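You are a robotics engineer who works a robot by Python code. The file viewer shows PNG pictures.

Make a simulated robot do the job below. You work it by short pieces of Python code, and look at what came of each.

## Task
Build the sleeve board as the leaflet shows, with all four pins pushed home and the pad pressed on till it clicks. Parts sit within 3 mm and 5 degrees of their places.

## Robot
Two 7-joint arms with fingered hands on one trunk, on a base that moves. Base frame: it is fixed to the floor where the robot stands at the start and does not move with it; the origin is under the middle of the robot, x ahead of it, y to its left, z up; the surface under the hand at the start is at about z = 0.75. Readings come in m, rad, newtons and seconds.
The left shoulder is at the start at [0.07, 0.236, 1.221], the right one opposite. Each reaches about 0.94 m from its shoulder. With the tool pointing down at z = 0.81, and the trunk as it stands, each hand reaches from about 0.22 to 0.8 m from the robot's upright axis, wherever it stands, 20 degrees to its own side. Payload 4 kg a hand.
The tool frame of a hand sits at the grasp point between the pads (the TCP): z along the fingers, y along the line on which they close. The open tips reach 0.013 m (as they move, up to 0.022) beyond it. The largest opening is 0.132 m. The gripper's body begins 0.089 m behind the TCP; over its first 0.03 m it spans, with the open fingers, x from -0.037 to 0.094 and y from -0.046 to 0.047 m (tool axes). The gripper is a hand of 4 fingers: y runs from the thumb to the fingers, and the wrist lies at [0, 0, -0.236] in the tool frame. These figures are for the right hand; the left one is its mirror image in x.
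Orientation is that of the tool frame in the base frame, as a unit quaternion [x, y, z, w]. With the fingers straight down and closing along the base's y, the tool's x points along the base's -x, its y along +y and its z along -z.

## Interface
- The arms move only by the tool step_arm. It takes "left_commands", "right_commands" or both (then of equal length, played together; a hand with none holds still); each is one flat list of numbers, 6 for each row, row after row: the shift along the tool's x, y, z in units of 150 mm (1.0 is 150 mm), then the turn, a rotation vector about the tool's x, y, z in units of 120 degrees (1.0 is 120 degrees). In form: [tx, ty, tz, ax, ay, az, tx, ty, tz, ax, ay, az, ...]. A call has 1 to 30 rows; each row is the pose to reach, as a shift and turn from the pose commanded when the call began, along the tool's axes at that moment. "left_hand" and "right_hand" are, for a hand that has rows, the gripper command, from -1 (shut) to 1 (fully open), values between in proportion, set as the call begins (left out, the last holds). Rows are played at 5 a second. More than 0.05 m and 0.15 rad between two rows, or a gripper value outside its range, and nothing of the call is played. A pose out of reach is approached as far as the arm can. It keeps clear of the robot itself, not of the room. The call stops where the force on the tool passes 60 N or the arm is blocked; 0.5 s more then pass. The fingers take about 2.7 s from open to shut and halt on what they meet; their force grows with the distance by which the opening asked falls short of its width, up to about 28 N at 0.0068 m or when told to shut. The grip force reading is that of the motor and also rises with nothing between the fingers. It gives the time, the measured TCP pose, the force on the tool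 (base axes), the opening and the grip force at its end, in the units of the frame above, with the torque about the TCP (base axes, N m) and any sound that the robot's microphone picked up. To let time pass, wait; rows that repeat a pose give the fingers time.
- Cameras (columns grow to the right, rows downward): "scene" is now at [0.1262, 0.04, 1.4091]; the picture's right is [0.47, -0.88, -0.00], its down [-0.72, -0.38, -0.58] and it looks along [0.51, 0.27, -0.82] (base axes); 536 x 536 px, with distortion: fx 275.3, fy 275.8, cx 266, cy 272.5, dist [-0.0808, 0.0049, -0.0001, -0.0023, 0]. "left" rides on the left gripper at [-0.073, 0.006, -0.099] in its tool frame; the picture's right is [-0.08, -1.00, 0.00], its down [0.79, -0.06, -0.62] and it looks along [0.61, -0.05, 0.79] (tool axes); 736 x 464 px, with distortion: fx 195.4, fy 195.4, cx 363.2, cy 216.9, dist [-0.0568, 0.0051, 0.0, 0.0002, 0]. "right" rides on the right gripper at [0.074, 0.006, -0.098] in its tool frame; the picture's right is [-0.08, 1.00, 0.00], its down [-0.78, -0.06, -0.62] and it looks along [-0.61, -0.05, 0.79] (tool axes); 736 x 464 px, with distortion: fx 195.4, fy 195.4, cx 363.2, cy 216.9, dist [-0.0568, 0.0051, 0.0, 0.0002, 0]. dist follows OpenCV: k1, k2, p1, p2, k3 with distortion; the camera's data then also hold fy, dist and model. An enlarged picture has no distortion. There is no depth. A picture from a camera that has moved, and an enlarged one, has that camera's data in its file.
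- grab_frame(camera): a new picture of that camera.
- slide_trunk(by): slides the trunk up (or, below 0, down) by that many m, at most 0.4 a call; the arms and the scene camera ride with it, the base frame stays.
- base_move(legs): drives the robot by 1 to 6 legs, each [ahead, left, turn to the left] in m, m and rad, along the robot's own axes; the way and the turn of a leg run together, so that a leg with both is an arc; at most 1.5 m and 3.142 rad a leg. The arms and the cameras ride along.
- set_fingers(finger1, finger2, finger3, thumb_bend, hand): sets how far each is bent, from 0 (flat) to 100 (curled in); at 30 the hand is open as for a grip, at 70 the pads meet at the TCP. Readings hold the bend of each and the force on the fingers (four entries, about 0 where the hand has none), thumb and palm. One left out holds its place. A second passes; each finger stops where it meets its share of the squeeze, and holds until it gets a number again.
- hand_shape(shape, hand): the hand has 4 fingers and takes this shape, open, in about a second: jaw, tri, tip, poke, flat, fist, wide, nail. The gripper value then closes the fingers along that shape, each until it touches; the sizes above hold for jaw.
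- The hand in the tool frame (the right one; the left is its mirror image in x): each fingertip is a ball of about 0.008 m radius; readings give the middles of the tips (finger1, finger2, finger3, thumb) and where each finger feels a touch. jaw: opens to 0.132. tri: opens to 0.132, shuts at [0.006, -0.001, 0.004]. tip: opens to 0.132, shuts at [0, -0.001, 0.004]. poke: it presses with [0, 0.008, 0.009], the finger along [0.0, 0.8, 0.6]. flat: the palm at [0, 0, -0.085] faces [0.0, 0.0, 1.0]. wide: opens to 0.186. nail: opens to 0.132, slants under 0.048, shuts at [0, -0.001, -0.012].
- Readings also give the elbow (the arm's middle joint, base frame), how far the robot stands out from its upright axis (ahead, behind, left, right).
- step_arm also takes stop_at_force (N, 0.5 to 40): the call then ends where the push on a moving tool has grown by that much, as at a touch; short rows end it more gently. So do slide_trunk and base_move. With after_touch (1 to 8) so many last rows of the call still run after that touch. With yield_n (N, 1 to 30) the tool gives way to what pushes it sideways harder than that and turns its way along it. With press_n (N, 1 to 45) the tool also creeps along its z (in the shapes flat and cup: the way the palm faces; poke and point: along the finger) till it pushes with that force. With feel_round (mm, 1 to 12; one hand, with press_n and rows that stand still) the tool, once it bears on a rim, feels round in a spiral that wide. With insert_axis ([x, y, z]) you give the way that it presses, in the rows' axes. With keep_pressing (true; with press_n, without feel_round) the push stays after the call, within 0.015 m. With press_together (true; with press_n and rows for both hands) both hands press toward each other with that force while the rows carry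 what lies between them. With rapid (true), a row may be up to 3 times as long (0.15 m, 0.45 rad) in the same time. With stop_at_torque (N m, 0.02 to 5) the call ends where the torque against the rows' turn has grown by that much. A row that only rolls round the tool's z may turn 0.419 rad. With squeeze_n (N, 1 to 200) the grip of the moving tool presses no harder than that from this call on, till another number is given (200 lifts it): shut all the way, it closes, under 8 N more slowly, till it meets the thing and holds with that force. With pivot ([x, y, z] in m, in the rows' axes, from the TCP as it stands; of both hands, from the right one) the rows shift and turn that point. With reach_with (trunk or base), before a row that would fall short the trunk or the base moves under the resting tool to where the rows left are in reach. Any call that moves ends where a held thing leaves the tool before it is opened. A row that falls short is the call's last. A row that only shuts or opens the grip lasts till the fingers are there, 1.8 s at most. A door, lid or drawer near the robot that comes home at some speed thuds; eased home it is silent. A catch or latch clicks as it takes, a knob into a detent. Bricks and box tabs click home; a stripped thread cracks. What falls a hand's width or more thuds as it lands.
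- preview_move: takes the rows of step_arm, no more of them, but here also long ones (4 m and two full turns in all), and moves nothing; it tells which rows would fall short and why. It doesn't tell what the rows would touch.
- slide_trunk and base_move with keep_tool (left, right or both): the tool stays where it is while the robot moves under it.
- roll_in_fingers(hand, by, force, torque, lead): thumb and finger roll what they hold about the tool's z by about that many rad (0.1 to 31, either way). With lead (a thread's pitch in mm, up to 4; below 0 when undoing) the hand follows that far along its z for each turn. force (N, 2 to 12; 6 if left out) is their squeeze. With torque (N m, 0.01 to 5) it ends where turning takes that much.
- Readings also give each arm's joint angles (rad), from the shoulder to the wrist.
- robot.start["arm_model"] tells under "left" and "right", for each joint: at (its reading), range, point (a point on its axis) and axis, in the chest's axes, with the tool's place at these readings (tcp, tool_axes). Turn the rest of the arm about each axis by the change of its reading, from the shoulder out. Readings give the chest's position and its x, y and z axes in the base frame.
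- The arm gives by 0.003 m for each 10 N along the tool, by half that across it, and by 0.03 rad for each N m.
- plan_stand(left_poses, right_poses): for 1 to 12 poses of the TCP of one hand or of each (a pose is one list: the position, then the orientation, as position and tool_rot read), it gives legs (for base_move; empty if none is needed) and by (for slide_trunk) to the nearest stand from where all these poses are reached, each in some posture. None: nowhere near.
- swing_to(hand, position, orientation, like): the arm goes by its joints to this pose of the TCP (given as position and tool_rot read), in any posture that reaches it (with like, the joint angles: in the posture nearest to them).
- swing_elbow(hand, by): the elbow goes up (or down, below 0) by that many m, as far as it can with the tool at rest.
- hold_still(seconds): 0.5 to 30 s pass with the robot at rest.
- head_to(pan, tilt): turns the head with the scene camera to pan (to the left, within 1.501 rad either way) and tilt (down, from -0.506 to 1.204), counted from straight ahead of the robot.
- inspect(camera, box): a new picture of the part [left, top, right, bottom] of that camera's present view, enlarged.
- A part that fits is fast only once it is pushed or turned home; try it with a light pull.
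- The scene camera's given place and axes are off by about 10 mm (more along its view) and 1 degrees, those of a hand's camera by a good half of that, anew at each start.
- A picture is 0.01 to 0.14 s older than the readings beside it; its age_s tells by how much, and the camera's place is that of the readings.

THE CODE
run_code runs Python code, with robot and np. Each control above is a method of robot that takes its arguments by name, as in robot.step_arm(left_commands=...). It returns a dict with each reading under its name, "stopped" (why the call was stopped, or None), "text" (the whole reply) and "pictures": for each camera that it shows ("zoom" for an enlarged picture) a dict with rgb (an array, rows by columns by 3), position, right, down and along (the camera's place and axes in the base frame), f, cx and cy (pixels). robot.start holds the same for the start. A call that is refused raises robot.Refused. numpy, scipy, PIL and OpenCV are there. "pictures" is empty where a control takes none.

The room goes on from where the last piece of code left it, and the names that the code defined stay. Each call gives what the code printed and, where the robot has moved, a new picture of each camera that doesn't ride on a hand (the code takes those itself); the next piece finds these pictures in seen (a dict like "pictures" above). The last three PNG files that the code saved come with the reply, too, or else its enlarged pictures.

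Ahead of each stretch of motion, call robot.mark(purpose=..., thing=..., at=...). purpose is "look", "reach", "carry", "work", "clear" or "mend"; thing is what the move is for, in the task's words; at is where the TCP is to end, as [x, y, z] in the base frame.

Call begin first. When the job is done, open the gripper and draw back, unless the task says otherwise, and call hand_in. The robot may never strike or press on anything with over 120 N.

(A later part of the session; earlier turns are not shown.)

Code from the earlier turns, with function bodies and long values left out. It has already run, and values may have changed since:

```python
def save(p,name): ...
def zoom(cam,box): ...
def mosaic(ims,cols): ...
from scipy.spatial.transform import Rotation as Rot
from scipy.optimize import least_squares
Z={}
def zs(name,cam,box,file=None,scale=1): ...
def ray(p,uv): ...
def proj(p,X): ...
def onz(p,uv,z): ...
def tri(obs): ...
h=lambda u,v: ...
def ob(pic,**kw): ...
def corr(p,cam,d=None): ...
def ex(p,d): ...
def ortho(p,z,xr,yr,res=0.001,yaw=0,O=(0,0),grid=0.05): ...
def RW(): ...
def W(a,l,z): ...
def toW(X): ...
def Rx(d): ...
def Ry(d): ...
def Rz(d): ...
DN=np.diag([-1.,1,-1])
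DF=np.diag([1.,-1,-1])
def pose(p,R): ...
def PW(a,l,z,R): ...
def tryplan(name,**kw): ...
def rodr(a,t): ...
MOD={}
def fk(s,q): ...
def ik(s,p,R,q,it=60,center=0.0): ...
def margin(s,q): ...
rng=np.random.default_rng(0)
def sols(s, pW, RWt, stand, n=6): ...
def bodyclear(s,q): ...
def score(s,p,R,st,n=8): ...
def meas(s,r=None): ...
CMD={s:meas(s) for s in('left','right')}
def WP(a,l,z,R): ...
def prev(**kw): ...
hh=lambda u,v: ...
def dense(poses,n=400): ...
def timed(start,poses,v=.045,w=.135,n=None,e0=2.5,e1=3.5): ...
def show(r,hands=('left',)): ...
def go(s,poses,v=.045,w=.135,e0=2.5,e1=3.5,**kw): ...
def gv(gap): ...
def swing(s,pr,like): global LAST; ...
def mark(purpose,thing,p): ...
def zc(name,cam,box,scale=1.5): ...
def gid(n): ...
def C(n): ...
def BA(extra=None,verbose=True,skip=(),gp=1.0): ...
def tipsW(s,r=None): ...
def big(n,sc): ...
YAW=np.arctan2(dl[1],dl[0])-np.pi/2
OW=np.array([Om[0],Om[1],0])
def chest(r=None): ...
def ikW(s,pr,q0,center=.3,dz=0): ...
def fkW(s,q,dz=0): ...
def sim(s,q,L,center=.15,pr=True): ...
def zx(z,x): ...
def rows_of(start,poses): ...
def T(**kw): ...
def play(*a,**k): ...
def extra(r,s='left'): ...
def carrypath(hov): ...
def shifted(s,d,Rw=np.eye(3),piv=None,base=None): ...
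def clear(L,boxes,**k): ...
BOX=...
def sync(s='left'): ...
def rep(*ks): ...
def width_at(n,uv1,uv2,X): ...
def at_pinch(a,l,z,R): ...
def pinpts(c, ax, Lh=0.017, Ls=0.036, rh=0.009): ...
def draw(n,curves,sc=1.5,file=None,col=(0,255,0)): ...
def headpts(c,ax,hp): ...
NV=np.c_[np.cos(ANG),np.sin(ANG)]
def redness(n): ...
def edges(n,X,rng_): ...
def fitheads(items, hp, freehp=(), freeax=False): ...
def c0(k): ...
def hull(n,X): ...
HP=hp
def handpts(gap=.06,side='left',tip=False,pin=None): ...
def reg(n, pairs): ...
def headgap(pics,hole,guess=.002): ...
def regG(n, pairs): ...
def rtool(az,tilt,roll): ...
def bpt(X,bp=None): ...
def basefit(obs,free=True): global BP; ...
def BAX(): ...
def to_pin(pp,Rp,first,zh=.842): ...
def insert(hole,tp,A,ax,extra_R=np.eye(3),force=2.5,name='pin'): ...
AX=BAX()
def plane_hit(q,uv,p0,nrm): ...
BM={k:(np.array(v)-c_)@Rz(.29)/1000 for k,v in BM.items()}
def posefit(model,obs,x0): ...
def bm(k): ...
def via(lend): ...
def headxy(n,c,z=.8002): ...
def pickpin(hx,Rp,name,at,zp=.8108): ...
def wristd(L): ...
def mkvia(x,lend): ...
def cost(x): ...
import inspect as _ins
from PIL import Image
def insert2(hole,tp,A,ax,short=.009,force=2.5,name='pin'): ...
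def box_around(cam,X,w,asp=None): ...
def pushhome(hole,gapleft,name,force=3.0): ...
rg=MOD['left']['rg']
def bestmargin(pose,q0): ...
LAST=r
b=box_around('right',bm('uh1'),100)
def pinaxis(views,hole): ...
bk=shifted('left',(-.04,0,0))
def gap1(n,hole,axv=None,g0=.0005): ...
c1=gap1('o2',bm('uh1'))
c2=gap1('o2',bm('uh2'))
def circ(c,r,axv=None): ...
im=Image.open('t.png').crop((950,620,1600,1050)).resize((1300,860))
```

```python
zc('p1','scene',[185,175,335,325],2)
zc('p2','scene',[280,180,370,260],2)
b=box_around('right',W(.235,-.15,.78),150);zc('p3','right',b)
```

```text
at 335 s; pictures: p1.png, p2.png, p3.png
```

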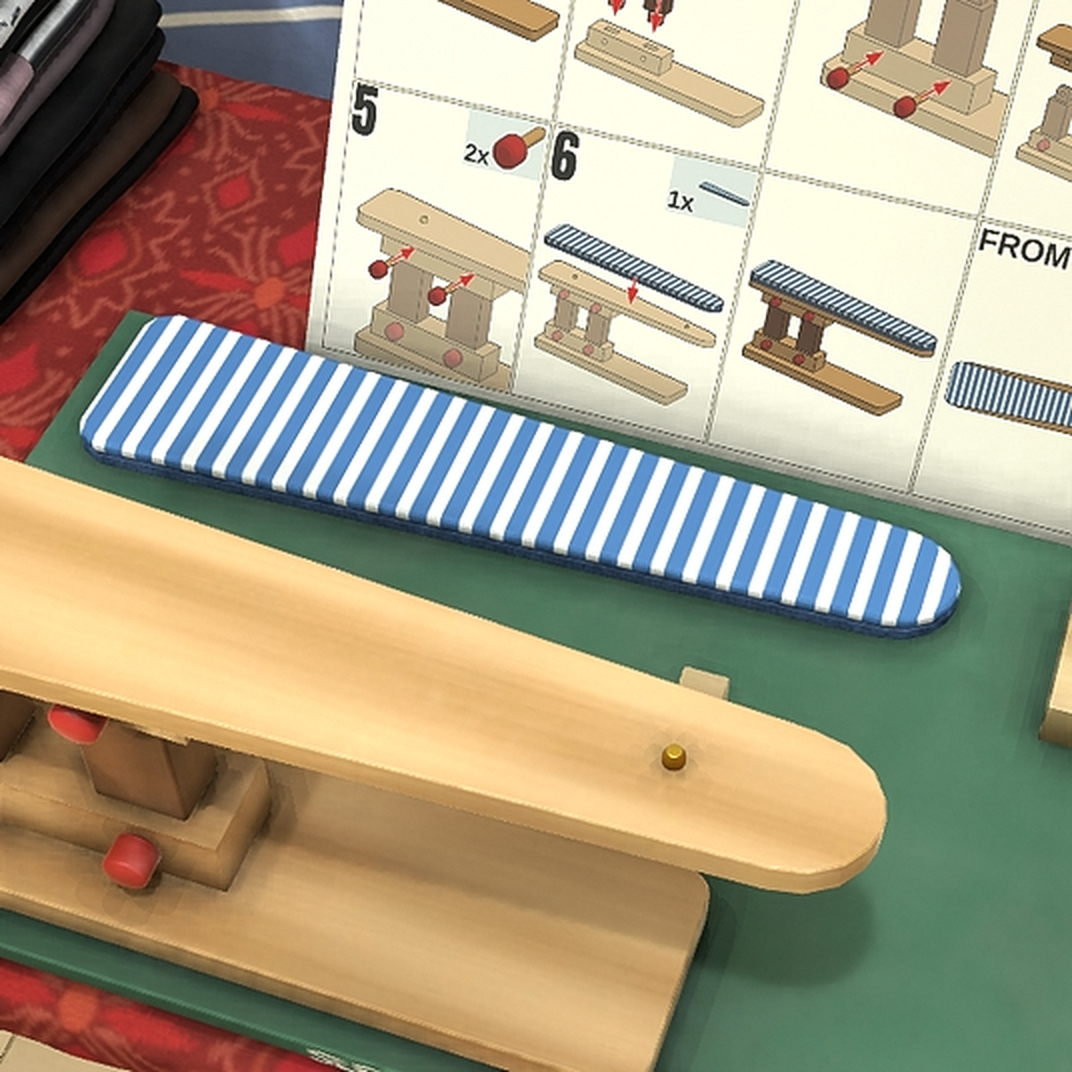

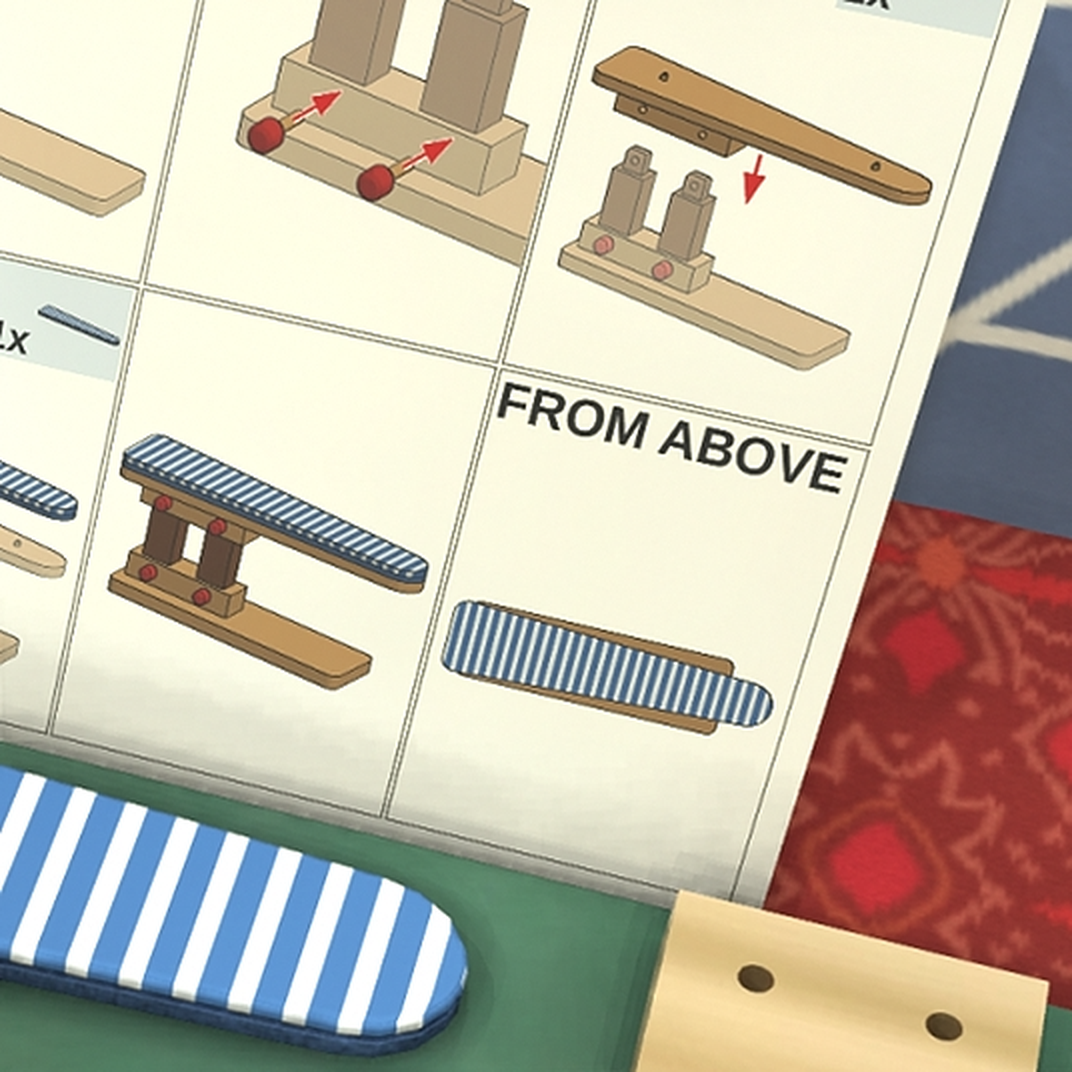

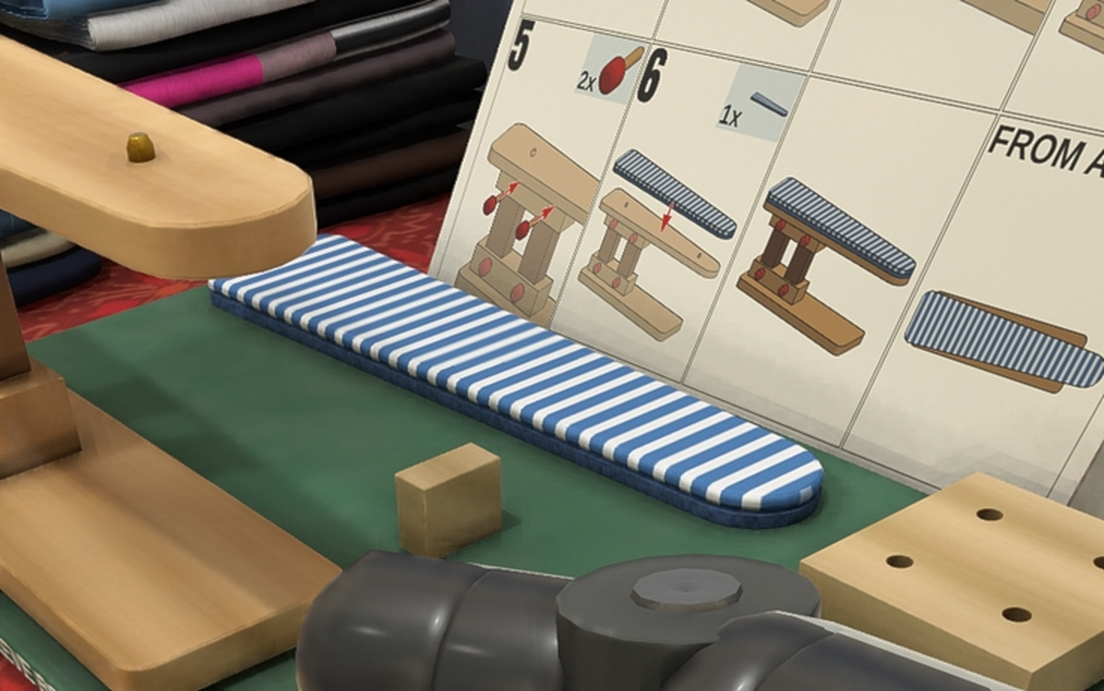

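```python
zc('p4','scene',[135,170,315,350],2)
a1=ortho(C('p1'),.778,(.16,.33),(-.36,.14),.0004,YAW,OW,.02)
a2=ortho(C('p3'),.778,(.16,.33),(-.36,.14),.0004,YAW,OW,.02)
a3=ortho(C('p4'),.932,(-.07,.07),(-.36,.14),.0004,YAW,OW,.02)
Image.fromarray(np.vstack([a1,a2,a3])).save('t.png')
```

```text
at 337 s; pictures: p4.png, t.png
```

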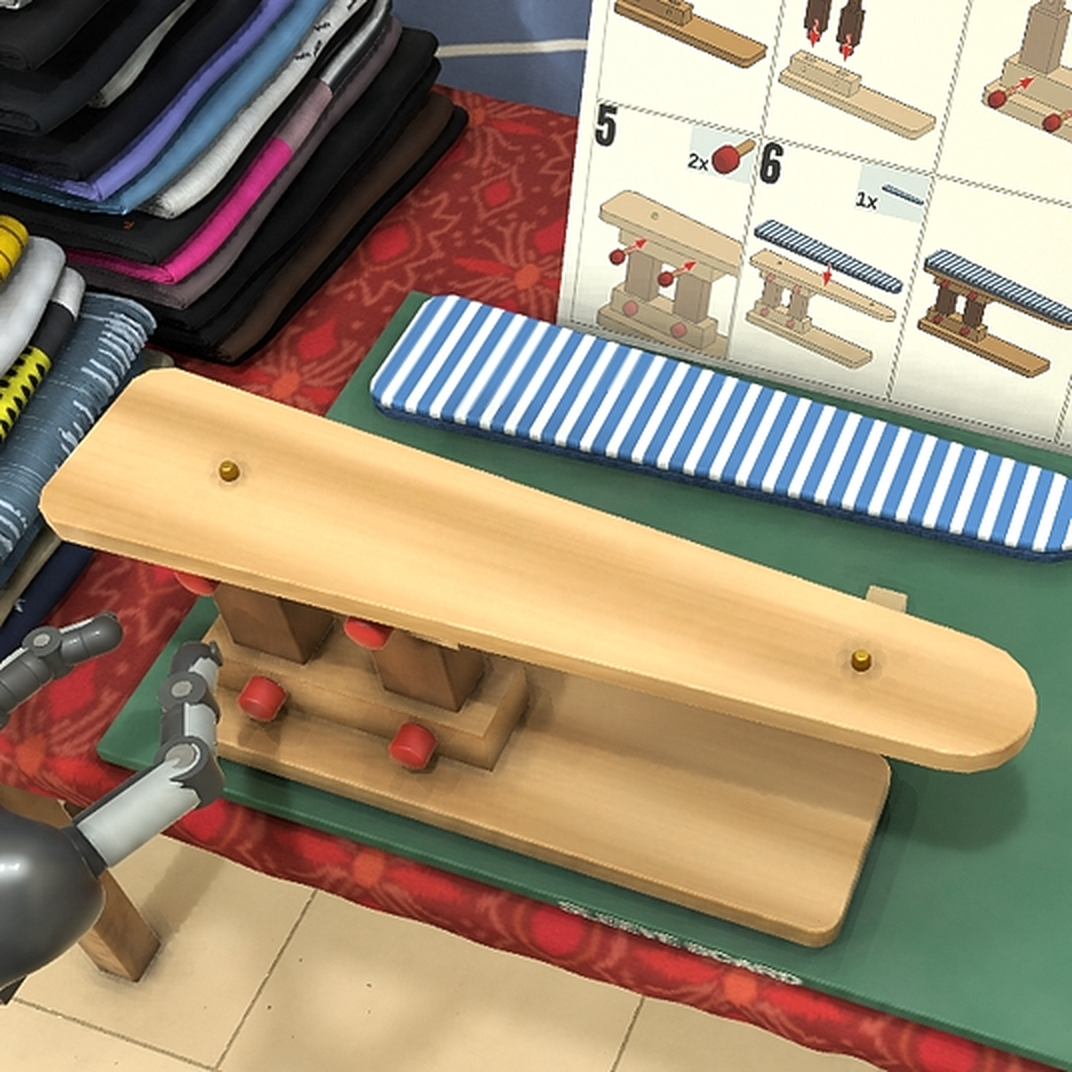

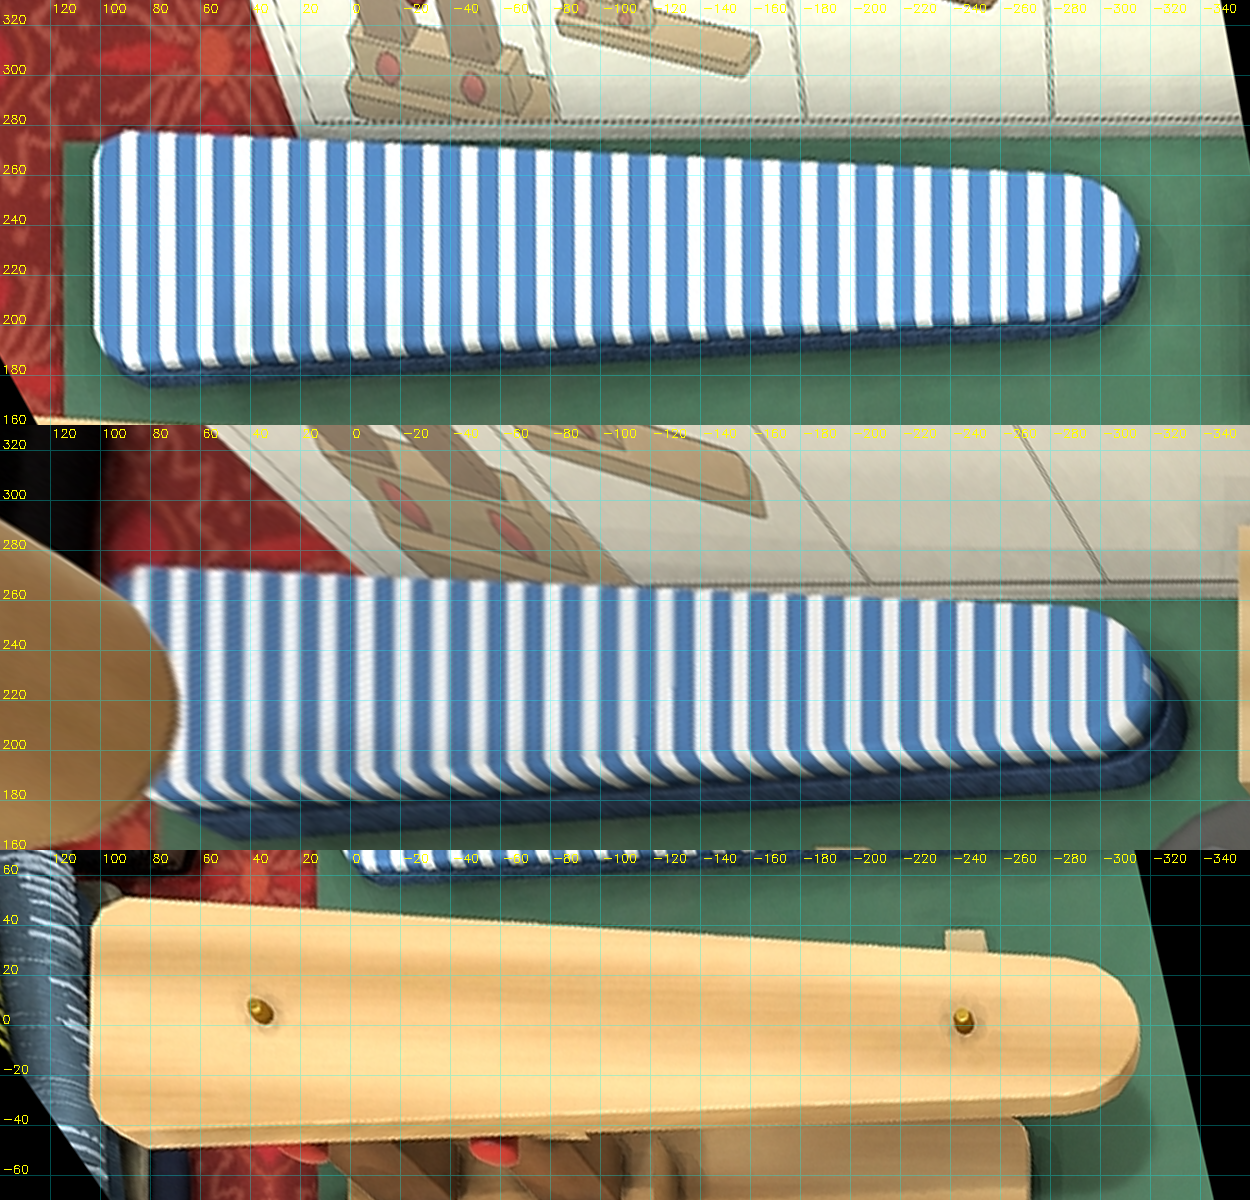

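```python
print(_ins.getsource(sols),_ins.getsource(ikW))
Rg=Rz(90)@DF
for nm,R in(('Rg',Rg),('Rg180',Rz(-90)@DF)):
    for pW in((.232,-.087,.776),(.003,-.087,.946)):
        print(nm,pW);sols('left',pW,R,[np.array(LAST['left_joint angles']),[1.5,.95,-1.7,1.5,-1.4,0,2.3],[1.5,.95,-1.7,1.5,-1.4,0,-.8],[.5,1.3,-1.5,1.5,0,-1.4,0],[0,1.5,-.5,1.5,1.4,0,0],[1.8,1.5,-1.,1.5,-.5,-1.,2.]])
```

```text
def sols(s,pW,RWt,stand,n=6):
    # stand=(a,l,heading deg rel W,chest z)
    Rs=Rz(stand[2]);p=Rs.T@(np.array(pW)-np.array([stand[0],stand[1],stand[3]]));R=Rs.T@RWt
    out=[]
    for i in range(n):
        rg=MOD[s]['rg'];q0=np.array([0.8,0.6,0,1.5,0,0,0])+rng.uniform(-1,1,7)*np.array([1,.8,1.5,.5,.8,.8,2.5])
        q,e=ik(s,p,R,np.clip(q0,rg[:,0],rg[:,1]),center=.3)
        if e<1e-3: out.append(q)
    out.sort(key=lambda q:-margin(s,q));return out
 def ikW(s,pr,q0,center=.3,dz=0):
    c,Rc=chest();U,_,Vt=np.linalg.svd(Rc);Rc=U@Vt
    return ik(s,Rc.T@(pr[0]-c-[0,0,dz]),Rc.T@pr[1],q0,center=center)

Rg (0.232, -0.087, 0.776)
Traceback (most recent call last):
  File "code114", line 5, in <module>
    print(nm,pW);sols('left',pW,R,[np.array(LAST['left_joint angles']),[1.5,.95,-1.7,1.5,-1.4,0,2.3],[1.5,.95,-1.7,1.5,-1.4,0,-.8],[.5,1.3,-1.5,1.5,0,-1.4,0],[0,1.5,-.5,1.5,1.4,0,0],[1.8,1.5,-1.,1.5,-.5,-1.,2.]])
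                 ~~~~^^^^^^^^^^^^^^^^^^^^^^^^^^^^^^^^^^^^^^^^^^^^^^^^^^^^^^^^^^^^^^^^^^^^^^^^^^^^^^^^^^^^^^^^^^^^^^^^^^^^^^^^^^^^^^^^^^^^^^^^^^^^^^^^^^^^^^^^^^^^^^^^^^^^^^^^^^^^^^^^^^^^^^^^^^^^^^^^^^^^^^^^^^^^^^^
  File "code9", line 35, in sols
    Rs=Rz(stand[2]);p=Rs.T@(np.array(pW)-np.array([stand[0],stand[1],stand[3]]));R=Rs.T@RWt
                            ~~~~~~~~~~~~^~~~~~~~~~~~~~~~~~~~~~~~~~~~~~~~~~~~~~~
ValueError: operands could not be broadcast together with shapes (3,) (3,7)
at 337 s; pictures: none, as the robot has not moved
```

```python
def allsols(s,pose,n=25):
    out=[];rg_=MOD[s]['rg']
    for i in range(n):
        q0=rg_[:,0]+(rg_[:,1]-rg_[:,0])*(.15+.7*rng.uniform(size=7))
        q,e=ikW(s,pose,q0,.3)
        if e<1e-3 and not any(np.abs(q-o).max()<.5 for o in out): out.append(q)
    out.sort(key=lambda q:-margin(s,q));return out
for nm,R in(('Rg',Rg),('Rg180',Rz(-90)@DF)):
    for pW in((.232,-.087,.776),(.003,-.087,.946)):
        print(nm,pW)
        for q in allsols('left',WP(*pW,R)): print('   ',q.round(2),round(margin('left',q),2),'elbow',toW(fkW('left',q)[2][3]).round(2))
```

```text
Rg (0.232, -0.087, 0.776)
    [ 0.75  0.21  0.23  0.79 -0.7  -1.58  0.55] 0.43 elbow [-0.11 -0.09  1.04]
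    [ 0.72  0.12  0.11  0.88  0.41 -1.62 -0.42] 0.39 elbow [-0.12 -0.12  1.03]
    [ 1.34  0.35 -1.92  0.4  -1.19  0.3   1.88] 0.28 elbow [-0.04 -0.09  1.18]
    [ 1.02  0.37 -0.29  0.38 -1.2  -1.1   1.15] 0.27 elbow [-0.07 -0.06  1.12]
    [ 1.34  0.1   1.98  0.35  1.21  0.27 -1.96] 0.26 elbow [-0.04 -0.12  1.18]
    [ 1.11  0.03  0.65  0.31  1.22 -0.97 -1.34] 0.24 elbow [-0.05 -0.15  1.14]
Rg (0.003, -0.087, 0.946)
    [-0.8   2.25  0.5   2.11 -0.98  0.18  2.75] 0.25 elbow [-0.15  0.1   1.41]
    [ 1.88  1.12 -1.99  2.08 -1.39  0.06  2.67] 0.08 elbow [-0.16  0.14  1.31]
Rg180 (0.232, -0.087, 0.776)
    [ 0.88  0.31  0.05  0.57 -1.06 -1.39 -2.2 ] 0.41 elbow [-0.09 -0.06  1.08]
    [ 0.98  0.03  0.33  0.49  1.13 -1.29  1.97] 0.33 elbow [-0.07 -0.15  1.1 ]
    [ 1.35  0.36 -1.98  0.45 -1.16  0.33 -1.21] 0.31 elbow [-0.04 -0.08  1.18]
    [1.35 0.08 2.03 0.41 1.18 0.3  1.12] 0.28 elbow [-0.04 -0.12  1.18]
Rg180 (0.003, -0.087, 0.946)
    [-0.75  2.32  0.39  2.12 -0.88  0.21 -0.36] 0.24 elbow [-0.15  0.08  1.43]
    [ 1.89  1.11 -2.    2.08 -1.38  0.06 -0.47] 0.08 elbow [-0.16  0.14  1.31]
    [ 2.15 -0.4   2.35  2.12  0.87  0.21  0.15] 0.0 elbow [-0.11 -0.29  1.43]
at 337 s; pictures: none, as the robot has not moved
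```

```python
from scipy.optimize import minimize
q0=np.array(LAST['left_joint angles'])
hovP=WP(.230,-.087,.835,Rg)
q1_,e=ikW('left',hovP,np.array([1.4,.5,-1.9,.8,-1.2,.2,2.0]),.3);print(q1_.round(2),e)
BXP={k:BOX[k] for k in('post1','post2','block','plate','stack','table','bdL','bdR','ublock','prop')}
BXP['upins']=((-.036,-.05,.889),(-.018,.05,.91));BXP['pad']=((.184,-.317,.76),(.279,.104,.778))
BXP['leaf1']=((.305,-.40,.75),(.5,.05,.82));BXP['leaf2']=((.335,-.40,.82),(.5,.05,.89));BXP['leaf3']=((.37,-.40,.89),(.5,.05,1.05))
HH=handpts(gap=.09)
LO=np.array([b[0] for b in BXP.values()],float);HI=np.array([b[1] for b in BXP.values()],float)
def qpath(x,n=25):
    t=np.linspace(0,1,n)[:,None];c1=q0+(q1_-q0)/3+x[:7];c2=q0+2*(q1_-q0)/3+x[7:]
    return (1-t)**3*q0+3*(1-t)**2*t*c1+3*(1-t)*t**2*c2+t**3*q1_
def ev(x,n=25):
    Q=qpath(x,n);Ps=[];Rs=[];cl=[]
    for q in Q:
        p,R,pts=fkW('left',q);Ps.append(p);Rs.append(R)
        X=np.vstack([HH[:,:3]@R.T+p,[pts[3]+(pts[5]-pts[3])*k for k in(0,.33,.66)]]);rad=np.r_[HH[:,3],.07,.06,.055]
        X=toW(X);d=np.linalg.norm(np.maximum(np.maximum(LO[None]-X[:,None],X[:,None]-HI[None]),0),axis=2)-rad[:,None];cl.append(d.min())
    Ps=np.array(Ps);Rr=Rot.from_matrix(np.array(Rs));ds=np.linalg.norm(np.diff(Ps,axis=0),axis=1)/.048;dr=(Rr[:-1].inv()*Rr[1:]).magnitude()/.145
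    return Q,Ps,Rs,np.array(cl),ds,dr
def cost(x):
    Q,Ps,Rs,cl,ds,dr=ev(x);need=np.minimum(.05,.012+np.minimum(np.arange(25)*.012,np.arange(25)[::-1]*.01+.01))
    mg=np.minimum(Q-rg[:,0],rg[:,1]-Q)
    return ((ds**4+dr**4)**.25).sum()+.3*ds.sum()+2e4*(np.maximum(need-cl,0)**2).sum()+300*(np.maximum(.13-mg,0)**2).sum()+.5*(x**2).sum()
s=minimize(cost,np.zeros(14),method='L-BFGS-B',options=dict(maxiter=60,eps=1e-4));xq=s.x
Q,Ps,Rs,cl,ds,dr=ev(xq);print(s.fun,np.maximum(ds,dr).sum(),ds.sum()*.048)
for i in range(0,25,2): print(i,Q[i].round(2),toW(Ps[i]).round(3),(Rs[i][:,2]@RW()).round(2),round(cl[i],3))
```

```text
[ 1.45  0.49 -1.83  0.68 -1.29  0.17  1.95] 6.953070039411261e-05
34.831053699698266 19.739198646344214 0.7499260217165342
0 [-0.96  1.1  -0.49  2.05  1.31  0.1   2.44] [-0.076  0.04   0.9  ] [ 1.   -0.   -0.04] 0.018
2 [-0.87  1.42 -0.82  2.16  1.29  0.22  2.39] [-0.12  -0.047  0.895] [ 0.9  -0.39 -0.19] 0.038
4 [-0.68  1.67 -1.08  2.26  1.18  0.33  2.36] [-0.148 -0.087  0.914] [ 0.72 -0.63 -0.28] 0.052
6 [-0.41  1.86 -1.28  2.33  1.    0.42  2.34] [-0.155 -0.102  0.943] [ 0.56 -0.76 -0.34] 0.055
8 [-0.08  1.99 -1.42  2.38  0.76  0.51  2.33] [-0.15  -0.108  0.974] [ 0.46 -0.81 -0.36] 0.05
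10 [ 0.29  2.05 -1.52  2.39  0.49  0.57  2.33] [-0.137 -0.111  0.998] [ 0.4  -0.84 -0.37] 0.051
12 [ 0.65  2.04 -1.58  2.35  0.19  0.61  2.33] [-0.113 -0.11   1.011] [ 0.35 -0.86 -0.38] 0.05
14 [ 1.    1.97 -1.62  2.26 -0.12  0.63  2.31] [-0.071 -0.104  1.015] [ 0.31 -0.86 -0.41] 0.055
16 [ 1.29  1.82 -1.65  2.11 -0.42  0.61  2.29] [-0.008 -0.092  1.016] [ 0.29 -0.82 -0.49] 0.054
18 [ 1.51  1.6  -1.67  1.88 -0.7   0.56  2.25] [ 0.072 -0.075  1.015] [ 0.27 -0.74 -0.61] 0.051
20 [ 1.63  1.31 -1.7   1.57 -0.95  0.48  2.18] [ 0.156 -0.064  1.001] [ 0.24 -0.59 -0.77] 0.057
22 [ 1.62  0.94 -1.75  1.17 -1.15  0.35  2.08] [ 0.222 -0.066  0.948] [ 0.15 -0.35 -0.92] 0.072
24 [ 1.45  0.49 -1.83  0.68 -1.29  0.17  1.95] [ 0.23  -0.087  0.835] [ 0. -0. -1.] 0.016
at 337 s; pictures: none, as the robot has not moved
```

```python
sync()
Q,Ps,Rs,cl,ds,dr=ev(xq,41)
dp=CMD['left'][0]-Ps[0];dR=Rot.from_matrix(CMD['left'][1]@Rs[0].T).as_rotvec()
poses=[(Ps[i]+dp*(1-i/40),Rot.from_rotvec(dR*(1-i/40)).as_matrix()@Rs[i]) for i in range(4,40,4)]+[hovP]
LP=timed(CMD['left'],poses,v=.043,w=.13,e0=2.5,e1=4);print(len(LP))
print(clear(LP,BXP,gap=.09));print(wristd(LP))
qs=sim('left',q0,LP)
def armclear(qs):
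    out=[]
    for q in qs:
        p,R,pts=fkW('left',q);X=toW(np.array([pts[3]+(pts[5]-pts[3])*k for k in(0,.33,.66,1)]))
        out.append((np.linalg.norm(np.maximum(np.maximum(LO[None]-X[:,None],X[:,None]-HI[None]),0),axis=2)-np.array([.07,.06,.055,.05])[:,None]).min())
    return np.round(out,2)
print(armclear(qs))
rr=prev(left=LP[:30]);print(rr['text'])
```

```text
26
{'post1': (0.0539, 1, 0), 'post2': (0.0522, 0, 15), 'block': (0.0703, 0, 10), 'plate': (0.0834, 0, 10), 'stack': (0.0648, 12, 21), 'table': (0.06, 25, 0), 'bdL': (0.0163, 0, 0), 'bdR': (0.0519, 16, 15), 'ublock': (0.043, 0, 0), 'prop': (0.123, 25, 16), 'upins': (0.0276, 0, 15), 'pad': (0.0442, 25, 5), 'leaf1': (0.0162, 25, 0), 'leaf2': (0.028, 25, 7), 'leaf3': (0.0632, 23, 2)}
0.29131049959460387
     0 [-0.96  1.11 -0.49  2.06  1.3   0.11  2.43] 0.0 [-0.05  0.54  1.15]
     3 [-1.03  1.32 -0.6   2.15  1.25  0.21  2.38] 0.0 [-0.01  0.57  1.19]
     6 [-0.96  1.64 -0.81  2.24  1.22  0.3   2.36] 0.0 [0.08 0.58 1.25]
     9 [-0.76  2.05 -1.02  2.35  1.16  0.44  2.38] 0.0 [0.17 0.55 1.35]
     12 [-0.53  2.28 -0.86  2.21  0.98  0.54  2.58] 0.0 [0.19 0.51 1.44]
     15 [-0.53  2.3  -0.51  1.92  0.65  0.57  2.79] 0.0 [0.2  0.5  1.44]
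     18 [-0.79  2.41 -0.1   1.56  0.26  0.65  2.89] 0.0 [0.27 0.47 1.42]
     21 [-1.13  2.55  0.31  1.26 -0.36  0.67  2.67] 0.0 [0.35 0.42 1.37]
     24 [-1.15  2.57  0.36  1.41 -0.52  0.42  2.64] 0.062 [0.35 0.41 1.36]
     25 [-1.15  2.57  0.36  1.42 -0.53  0.41  2.64] 0.067 [0.35 0.41 1.36]
[0.2  0.21 0.21 0.2  0.19 0.18 0.16 0.15 0.14 0.13 0.11 0.08 0.06 0.07 0.08 0.09 0.1  0.12 0.13 0.15 0.16 0.14 0.14 0.15 0.15 0.15]
left hand would fall short: row 23, 24, 25, 26 (row 23: joint 1, 2 at its end (1 is at the shoulder); short by 0.02 m and 0.07 rad; another posture of the arm reaches the last pose; with reach_with the robot looks for a place from which the rows are in reach)
left fingertips at the last pose, as now bent (base frame): [[0.764, 0.364, 0.85], [0.681, 0.374, 0.832], [0.756, 0.409, 0.849], [0.636, 0.367, 0.834]]
at 339 s; pictures: scene
```

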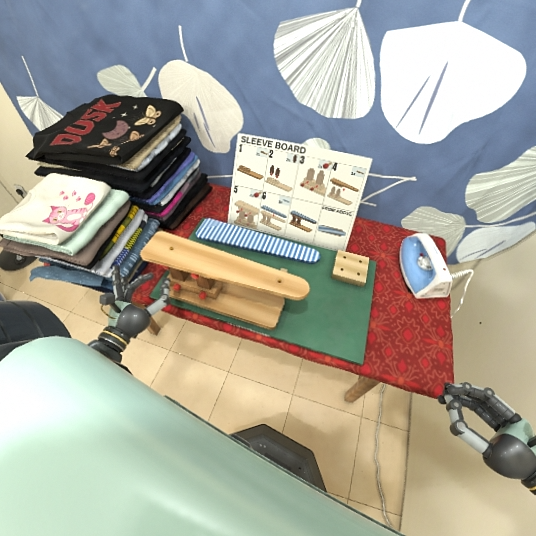

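```python
BXP['rhand']=((-.24,-.72,.90),(-.10,-.575,1.08))
LO=np.array([b[0] for b in BXP.values()],float);HI=np.array([b[1] for b in BXP.values()],float)
def cost2(x):
    Q=qpath(x);return cost(x)+300*(np.maximum(Q[:,1]-1.3,0)**2).sum()+100*(np.maximum(Q[:,3]-2.3,0)**2).sum()
s=minimize(cost2,np.zeros(14),method='L-BFGS-B',options=dict(maxiter=80,eps=1e-4));xq=s.x
Q,Ps,Rs,cl,ds,dr=ev(xq);print(s.fun,np.maximum(ds,dr).sum(),ds.sum()*.048)
for i in range(0,25,2): print(i,Q[i].round(2),toW(Ps[i]).round(3),(Rs[i][:,2]@RW()).round(2),round(cl[i],3))
Q,Ps,Rs,cl,ds,dr=ev(xq,41)
dp=CMD['left'][0]-Ps[0];dR=Rot.from_matrix(CMD['left'][1]@Rs[0].T).as_rotvec()
poses=[(Ps[i]+dp*(1-i/40),Rot.from_rotvec(dR*(1-i/40)).as_matrix()@Rs[i]) for i in range(2,40,3)]+[hovP]
LP=timed(CMD['left'],poses,v=.048,w=.145,e0=2.5,e1=4);print(len(LP))
print(clear(LP,BXP,gap=.09));print(wristd(LP))
qs=sim('left',q0,LP);print(armclear(qs))
rr=prev(left=LP[:30]);print(rr['text'])
```

```text
67.34783715231276 38.47448260713192 1.7473508639653346
0 [-0.96  1.1  -0.49  2.05  1.31  0.1   2.44] [-0.076  0.04   0.9  ] [ 1.   -0.   -0.04] 0.018
2 [-0.99  1.2  -0.68  2.18  1.28  0.34  2.3 ] [-0.134 -0.058  0.915] [ 0.95 -0.3  -0.05] 0.06
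4 [-0.78  1.26 -0.86  2.25  1.16  0.5   2.22] [-0.138 -0.144  0.958] [ 0.84 -0.54  0.09] 0.053
6 [-0.38  1.3  -1.04  2.27  0.97  0.6   2.19] [-0.116 -0.219  1.015] [ 0.63 -0.72  0.29] 0.05
8 [ 0.14  1.31 -1.21  2.25  0.72  0.65  2.18] [-0.084 -0.28   1.076] [ 0.33 -0.86  0.39] 0.07
10 [ 0.72  1.29 -1.36  2.17  0.42  0.66  2.19] [-0.037 -0.325  1.137] [ 0.07 -0.95  0.31] 0.075
12 [ 1.31  1.25 -1.5   2.06  0.11  0.63  2.22] [ 0.03  -0.346  1.213] [-0.02 -1.    0.08] 0.131
14 [ 1.83  1.18 -1.62  1.91 -0.22  0.58  2.24] [ 0.105 -0.335  1.316] [ 0.13 -0.98 -0.14] 0.197
16 [ 2.24  1.09 -1.72  1.72 -0.53  0.5   2.25] [ 0.167 -0.289  1.43 ] [ 0.4  -0.88 -0.26] 0.272
18 [ 2.46  0.97 -1.79  1.5  -0.8   0.41  2.24] [ 0.216 -0.22   1.503] [ 0.65 -0.69 -0.33] 0.33
20 [ 2.45  0.83 -1.83  1.25 -1.04  0.33  2.19] [ 0.279 -0.156  1.472] [ 0.74 -0.46 -0.49] 0.357
22 [ 2.13  0.67 -1.85  0.98 -1.2   0.24  2.1 ] [ 0.342 -0.117  1.265] [ 0.58 -0.22 -0.78] 0.185
24 [ 1.45  0.49 -1.83  0.68 -1.29  0.17  1.95] [ 0.23  -0.087  0.835] [ 0. -0. -1.] 0.016
42
{'post1': (0.0585, 0, 0), 'post2': (0.0558, 0, 15), 'block': (0.0728, 0, 10), 'plate': (0.0848, 0, 10), 'stack': (0.0782, 0, 2), 'table': (0.06, 41, 0), 'bdL': (0.02, 0, 0), 'bdR': (0.046, 6, 11), 'ublock': (0.0464, 0, 0), 'prop': (0.123, 41, 16), 'upins': (0.0312, 0, 15), 'pad': (0.0442, 41, 10), 'leaf1': (0.0162, 41, 0), 'leaf2': (0.0036, 38, 11), 'leaf3': (-0.011, 35, 1), 'rhand': (0.2283, 12, 15)}
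0.3031917927307878
     0 [-0.96  1.11 -0.49  2.06  1.3   0.12  2.43] 0.0 [-0.06  0.54  1.15]
     3 [-0.98  1.18 -0.65  2.19  1.23  0.37  2.29] 0.0 [-0.04  0.55  1.16]
     6 [-0.75  1.24 -0.74  2.27  0.97  0.57  2.19] 0.0 [-0.01  0.56  1.15]
     9 [-0.38  1.23 -0.69  2.27  0.59  0.66  2.13] 0.0 [0.04 0.56 1.13]
     12 [ 0.13  1.17 -0.63  2.19  0.1   0.67  2.1 ] 0.0 [0.11 0.55 1.12]
     15 [ 0.75  1.08 -0.63  2.03 -0.43  0.59  2.06] 0.0 [0.21 0.53 1.15]
     18 [ 1.3   1.01 -0.7   1.82 -0.84  0.44  2.03] 0.0 [0.27 0.52 1.24]
     21 [ 1.76  0.92 -0.83  1.55 -1.16  0.26  1.99] 0.0 [0.29 0.5  1.33]
     24 [ 2.09  0.82 -1.09  1.19 -1.37  0.04  1.95] 0.0 [0.28 0.47 1.41]
     27 [ 2.06  0.74 -1.31  0.99 -1.4  -0.02  1.95] 0.0 [0.31 0.45 1.41]
     30 [ 1.93  0.71 -1.45  0.94 -1.39  0.    1.96] 0.0 [0.33 0.44 1.37]
     33 [ 1.78  0.58 -1.6   0.74 -1.36  0.05  1.92] 0.0 [0.37 0.4  1.33]
     36 [ 1.61  0.51 -1.69  0.64 -1.34  0.11  1.89] 0.0 [0.39 0.38 1.27]
     39 [ 1.45  0.5  -1.73  0.65 -1.33  0.11  1.91] 0.0 [0.38 0.37 1.22]
     41 [ 1.42  0.49 -1.75  0.65 -1.32  0.12  1.91] 0.0 [0.38 0.37 1.21]
[0.21 0.22 0.24 0.24 0.24 0.22 0.21 0.17 0.14 0.1  0.06 0.05 0.07 0.09 0.07 0.07 0.08 0.1  0.13 0.16 0.19 0.23 0.25 0.28 0.31 0.32 0.32 0.31 0.31
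 0.3  0.29 0.28 0.28 0.24 0.2  0.16 0.13 0.11 0.09 0.09 0.09 0.09]
every row is in reach
left fingertips at the last pose, as now bent (base frame): [[0.831, 0.352, 1.368], [0.78, 0.359, 1.301], [0.831, 0.397, 1.357], [0.743, 0.351, 1.274]]
at 341 s; pictures: scene
```

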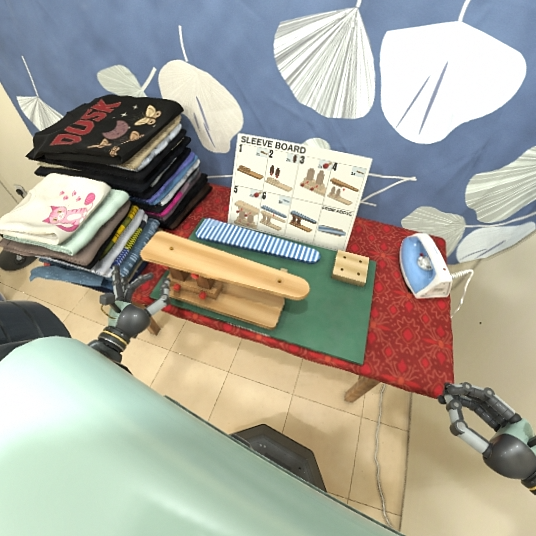

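```python
def vp(a,l,z,ps,th): return WP(a,l,z,Rz(-ps)@Ry(-90+th)@DN)
print(np.abs(vp(0,0,0,90,90)[1]-hovP[1]).max())
VP=[vp(-.125,-.04,.915,18,7),vp(-.125,-.20,.975,52,14),vp(-.02,-.295,1.02,78,32),vp(.125,-.24,.995,88,57),vp(.218,-.115,.905,90,83)]
LP=timed(CMD['left'],VP+[hovP],v=.046,w=.14,e0=2.5,e1=4);print(len(LP))
print(clear(LP,BXP,gap=.09));print(wristd(LP))
qs=sim('left',q0,LP);print(armclear(qs))
rr=prev(left=LP[:30]);print(rr['text'])
```

```text
4.440892098500626e-16
24
{'post1': (0.058, 0, 0), 'post2': (0.0551, 0, 15), 'block': (0.073, 0, 10), 'plate': (0.0854, 0, 10), 'stack': (0.0773, 0, 2), 'table': (0.06, 23, 0), 'bdL': (0.019, 0, 0), 'bdR': (0.0318, 9, 10), 'ublock': (0.0457, 0, 0), 'prop': (0.123, 23, 16), 'upins': (0.0305, 0, 15), 'pad': (0.0442, 23, 0), 'leaf1': (0.0162, 23, 10), 'leaf2': (0.028, 23, 2), 'leaf3': (0.0643, 22, 2), 'rhand': (0.258, 11, 15)}
0.23113880353206825
     0 [-0.97  1.11 -0.49  2.06  1.3   0.11  2.43] 0.0 [-0.05  0.54  1.15]
     3 [-1.06  1.34 -0.63  2.22  1.3   0.27  2.29] 0.0 [-0.01  0.57  1.2 ]
     6 [-0.89  1.64 -0.76  2.45  1.07  0.23  2.16] 0.0 [0.08 0.58 1.25]
     9 [-1.15  2.57 -0.52  2.51  1.47 -0.01  2.51] 0.007 [0.34 0.44 1.36]
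     12 [-0.74  2.23  0.19  2.24  0.14  0.2   3.  ] 0.0 [0.24 0.51 1.41]
     15 [-0.94  2.38  0.53  1.75 -0.33  0.56  2.9 ] 0.0 [0.29 0.46 1.4 ]
     18 [-1.12  2.56  0.54  1.34 -0.61  0.67  2.65] 0.0 [0.35 0.41 1.37]
     21 [-1.15  2.57  0.4   1.39 -0.56  0.46  2.62] 0.053 [0.35 0.41 1.36]
     23 [-1.15  2.57  0.36  1.42 -0.53  0.41  2.64] 0.067 [0.35 0.41 1.36]
[0.2  0.22 0.22 0.22 0.2  0.18 0.17 0.16 0.16 0.15 0.15 0.15 0.17 0.19 0.2  0.21 0.21 0.19 0.16 0.15 0.15 0.16 0.16 0.15]
left hand would fall short: row 9, 10, 11, 13, 20, 21, 22, 23, 24 (row 9: joint 1, 4 at its end (1 is at the shoulder); short by 0.021 m and 0.087 rad; another posture of the arm reaches the last pose; with reach_with the robot looks for a place from which the rows are in reach)
left fingertips at the last pose, as now bent (base frame): [[0.764, 0.364, 0.85], [0.681, 0.374, 0.832], [0.756, 0.409, 0.849], [0.636, 0.367, 0.834]]
at 344 s; pictures: scene
```

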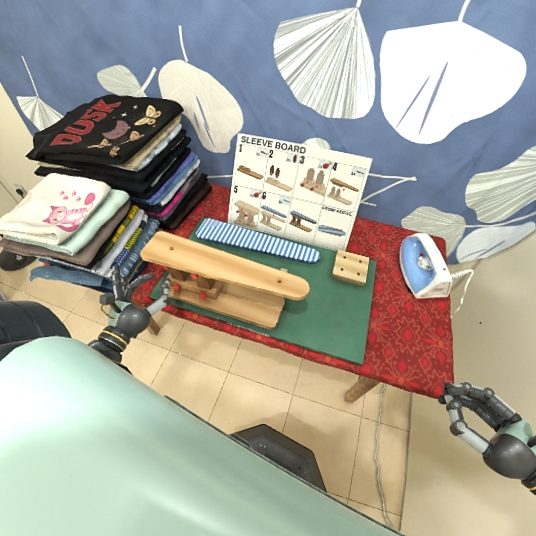

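```python
from scipy.interpolate import CubicSpline
kn=np.array([0,.2,.4,.6,.8,1])
Qi=np.array([[-.85,1.25,-.8,2.25,1.15,.45,2.2],[-.1,1.25,-1.0,2.3,.45,.4,2.15],[.8,1.2,-1.3,2.2,-.4,.2,2.2],[1.4,.95,-1.6,1.65,-1.0,.1,2.2]])
def qpath(x,n=25): return CubicSpline(kn,np.vstack([q0,Qi+x.reshape(4,7),q1_]),bc_type='natural')(np.linspace(0,1,n))
def cost3(x):
    Q,Ps,Rs,cl,ds,dr=ev(x);need=np.minimum(.045,.014+np.minimum(np.arange(25)*.012,np.arange(25)[::-1]*.01))
    mg=np.minimum(Q-rg[:,0],rg[:,1]-Q);PW=toW(Ps)
    return ((ds**4+dr**4)**.25).sum()+.3*ds.sum()+2e4*(np.maximum(need-cl,0)**2).sum()+300*(np.maximum(.13-mg,0)**2).sum()+.3*(x**2).sum()+200*(np.maximum(Q[:,1]-1.33,0)**2).sum()+100*(np.maximum(Q[:,3]-2.33,0)**2).sum()+2e3*((np.diff(PW,2,axis=0))**2).sum()+50*((np.diff(Q,2,axis=0))**2).sum()+1e3*(np.maximum(PW[:,0]-.232,0)**2).sum()
import time;t0=time.time()
s=minimize(cost3,np.zeros(28),method='L-BFGS-B',options=dict(maxiter=60,eps=1e-4));xq=s.x;print(time.time()-t0)
Q,Ps,Rs,cl,ds,dr=ev(xq);print(s.fun,np.maximum(ds,dr).sum(),ds.sum()*.048)
for i in range(0,25,2): print(i,Q[i].round(2),toW(Ps[i]).round(3),(Rs[i][:,2]@RW()).round(2),round(cl[i],3))
Q,Ps,Rs,cl,ds,dr=ev(xq,41)
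dp=CMD['left'][0]-Ps[0];dR=Rot.from_matrix(CMD['left'][1]@Rs[0].T).as_rotvec()
poses=[(Ps[i]+dp*(1-i/40),Rot.from_rotvec(dR*(1-i/40)).as_matrix()@Rs[i]) for i in range(2,40,3)]+[hovP]
LP=timed(CMD['left'],poses,v=.048,w=.145,e0=2.5,e1=4);print(len(LP))
print(clear(LP,BXP,gap=.09))
qs=sim('left',q0,LP);print(armclear(qs))
rr=prev(left=LP[:30]);print(rr['text'])
```

```text
53.21328544616699
29.734223274088848 19.79123615307118 0.7382366431364886
0 [-0.96  1.1  -0.49  2.05  1.31  0.1   2.44] [-0.076  0.04   0.9  ] [ 1.   -0.   -0.04] 0.018
2 [-0.97  1.12 -0.59  2.19  1.34  0.28  2.18] [-0.106 -0.028  0.938] [ 0.99 -0.14  0.03] 0.041
4 [-0.92  1.15 -0.68  2.29  1.32  0.39  1.99] [-0.111 -0.08   0.979] [ 0.96 -0.25  0.12] 0.045
6 [-0.74  1.21 -0.73  2.34  1.19  0.37  1.92] [-0.077 -0.132  1.012] [ 0.9  -0.39  0.19] 0.05
8 [-0.43  1.29 -0.76  2.32  0.95  0.25  1.97] [-0.019 -0.187  1.035] [ 0.8  -0.56  0.2 ] 0.049
10 [-0.06  1.34 -0.81  2.25  0.62  0.12  2.09] [ 0.043 -0.227  1.043] [ 0.7  -0.7   0.09] 0.046
12 [ 0.33  1.34 -0.92  2.13  0.24  0.05  2.25] [ 0.101 -0.242  1.028] [ 0.63 -0.77 -0.11] 0.053
14 [ 0.7   1.28 -1.07  1.97 -0.15  0.05  2.38] [ 0.15  -0.235  0.998] [ 0.56 -0.75 -0.34] 0.045
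16 [ 1.02  1.19 -1.25  1.79 -0.51  0.09  2.41] [ 0.181 -0.214  0.964] [ 0.45 -0.68 -0.57] 0.056
18 [ 1.26  1.07 -1.42  1.56 -0.82  0.16  2.36] [ 0.198 -0.185  0.93 ] [ 0.31 -0.57 -0.77] 0.07
20 [ 1.41  0.9  -1.58  1.3  -1.04  0.2   2.25] [ 0.21  -0.15   0.896] [ 0.17 -0.4  -0.9 ] 0.055
22 [ 1.45  0.71 -1.71  1.   -1.18  0.2   2.11] [ 0.222 -0.116  0.859] [ 0.07 -0.21 -0.98] 0.036
24 [ 1.45  0.49 -1.83  0.68 -1.29  0.17  1.95] [ 0.23  -0.087  0.835] [ 0. -0. -1.] 0.016
23
{'post1': (0.0565, 0, 5), 'post2': (0.0529, 0, 15), 'block': (0.074, 0, 10), 'plate': (0.088, 0, 10), 'stack': (0.0796, 0, 2), 'table': (0.06, 22, 0), 'bdL': (0.018, 0, 0), 'bdR': (0.0438, 8, 19), 'ublock': (0.0446, 0, 0), 'prop': (0.0948, 17, 15), 'upins': (0.0283, 0, 15), 'pad': (0.0442, 22, 5), 'leaf1': (0.0162, 22, 0), 'leaf2': (0.028, 22, 2), 'leaf3': (0.0651, 22, 2), 'rhand': (0.3139, 8, 16)}
     0 [-0.95  1.1  -0.49  2.07  1.3   0.12  2.41] 0.0 [-0.06  0.54  1.14]
     3 [-0.97  1.12 -0.61  2.27  1.3   0.37  2.04] 0.0 [-0.06  0.54  1.15]
     6 [-0.65  1.23 -0.6   2.34  0.96  0.28  1.93] 0.0 [0.01 0.56 1.14]
     9 [-0.1   1.26 -0.52  2.19  0.27  0.07  2.16] 0.0 [0.08 0.56 1.14]
     12 [ 0.44  1.13 -0.6   1.89 -0.52  0.02  2.28] 0.0 [0.16 0.54 1.13]
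     15 [ 0.87  0.96 -0.8   1.51 -1.1  -0.01  2.18] 0.0 [0.25 0.51 1.14]
     18 [ 1.2   0.72 -1.13  0.97 -1.39 -0.11  1.95] 0.0 [0.33 0.44 1.18]
     21 [ 1.32  0.5  -1.38  0.57 -1.42 -0.16  1.77] 0.0 [0.38 0.37 1.19]
     22 [ 1.33  0.48 -1.4   0.54 -1.42 -0.16  1.76] 0.0 [0.38 0.37 1.2 ]
[0.2  0.22 0.24 0.24 0.23 0.19 0.14 0.1  0.07 0.06 0.07 0.07 0.06 0.06 0.06 0.06 0.08 0.1  0.13 0.11 0.1  0.09 0.09]
every row is in reach
left fingertips at the last pose, as now bent (base frame): [[0.764, 0.364, 0.85], [0.681, 0.374, 0.832], [0.756, 0.409, 0.849], [0.636, 0.367, 0.834]]
at 346 s; pictures: scene
```

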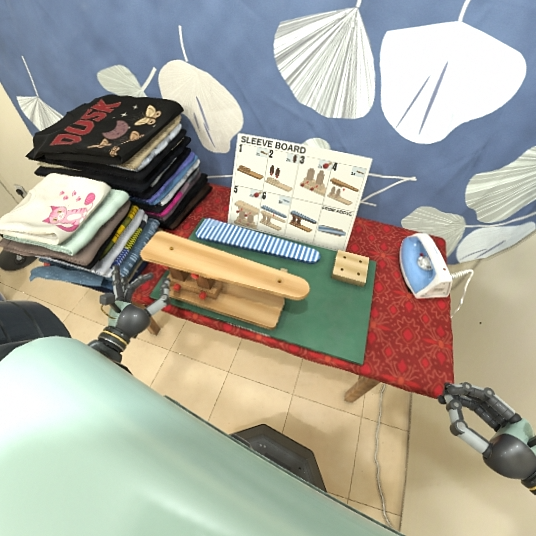

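```python
print(clear(LP[:6],BXP,gap=.132))
mark('reach','pad',hovP[0])
r=robot.hand_shape(shape='jaw',hand='left');LAST=r;print(r['stopped'],r['left_finger_gap'],r['left_finger forces'])
r=play(left=LP,left_hand=gv(.094));extra(r)
zc('q1','left',[130,40,620,349])
zc('q2','right',box_around('right',W(.235,-.12,.80),130))
zc('q3','scene',[185,175,335,325],2)
```

```text
{'post1': (0.0619, 1, 5), 'post2': (0.0532, 0, 15), 'block': (0.0781, 0, 10), 'plate': (0.089, 0, 10), 'stack': (0.0586, 0, 2), 'table': (0.1039, 0, 11), 'bdL': (0.0178, 0, 0), 'bdR': (0.0543, 1, 15), 'ublock': (0.0456, 0, 15), 'prop': (0.2567, 0, 15), 'upins': (0.0286, 0, 15), 'pad': (0.2659, 0, 10), 'leaf1': (0.3764, 5, 10), 'leaf2': (0.3762, 5, 10), 'leaf3': (0.393, 5, 10), 'rhand': (0.3516, 5, 16)}
None 0.1317 [0.1, 0.0, 0.0, 0.0, 0.1, 0.1]
t 353.0 stopped: None
  left W [ 0.2309 -0.0875  0.8375] F(W) [ 0.4  0.3 -0.1] T [0.03, 0.02, 0.0] gap 0.0932 ff [0.0, 0.0, 0.0, 0.0, 0.0, 0.1]
    q [1.351, 0.531, -1.454, 0.66, -1.415, -0.119, 1.841] elbow [0.3782, 0.3833, 1.2023] err mm [ 0.9 -0.5  2.5] deg [ 0.06 -0.25 -0.1 ]
  > left joints allow a turn about the tool's z of: [5.411, -1.222]
    left_gripper_force: 0.0
    left_shape: jaw
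    left_bend: [41.0, 41.0, 41.0, 42.0]
    left_fingertips: [[-0.0225, 0.0549, 0.0046], [0.0, 0.0547, 0.0044], [0.0233, 0.0551, 0.0048], [-0.0001, -0.057, 0.0031]]
at 357 s; pictures: scene, q1.png, q2.png, q3.png
```

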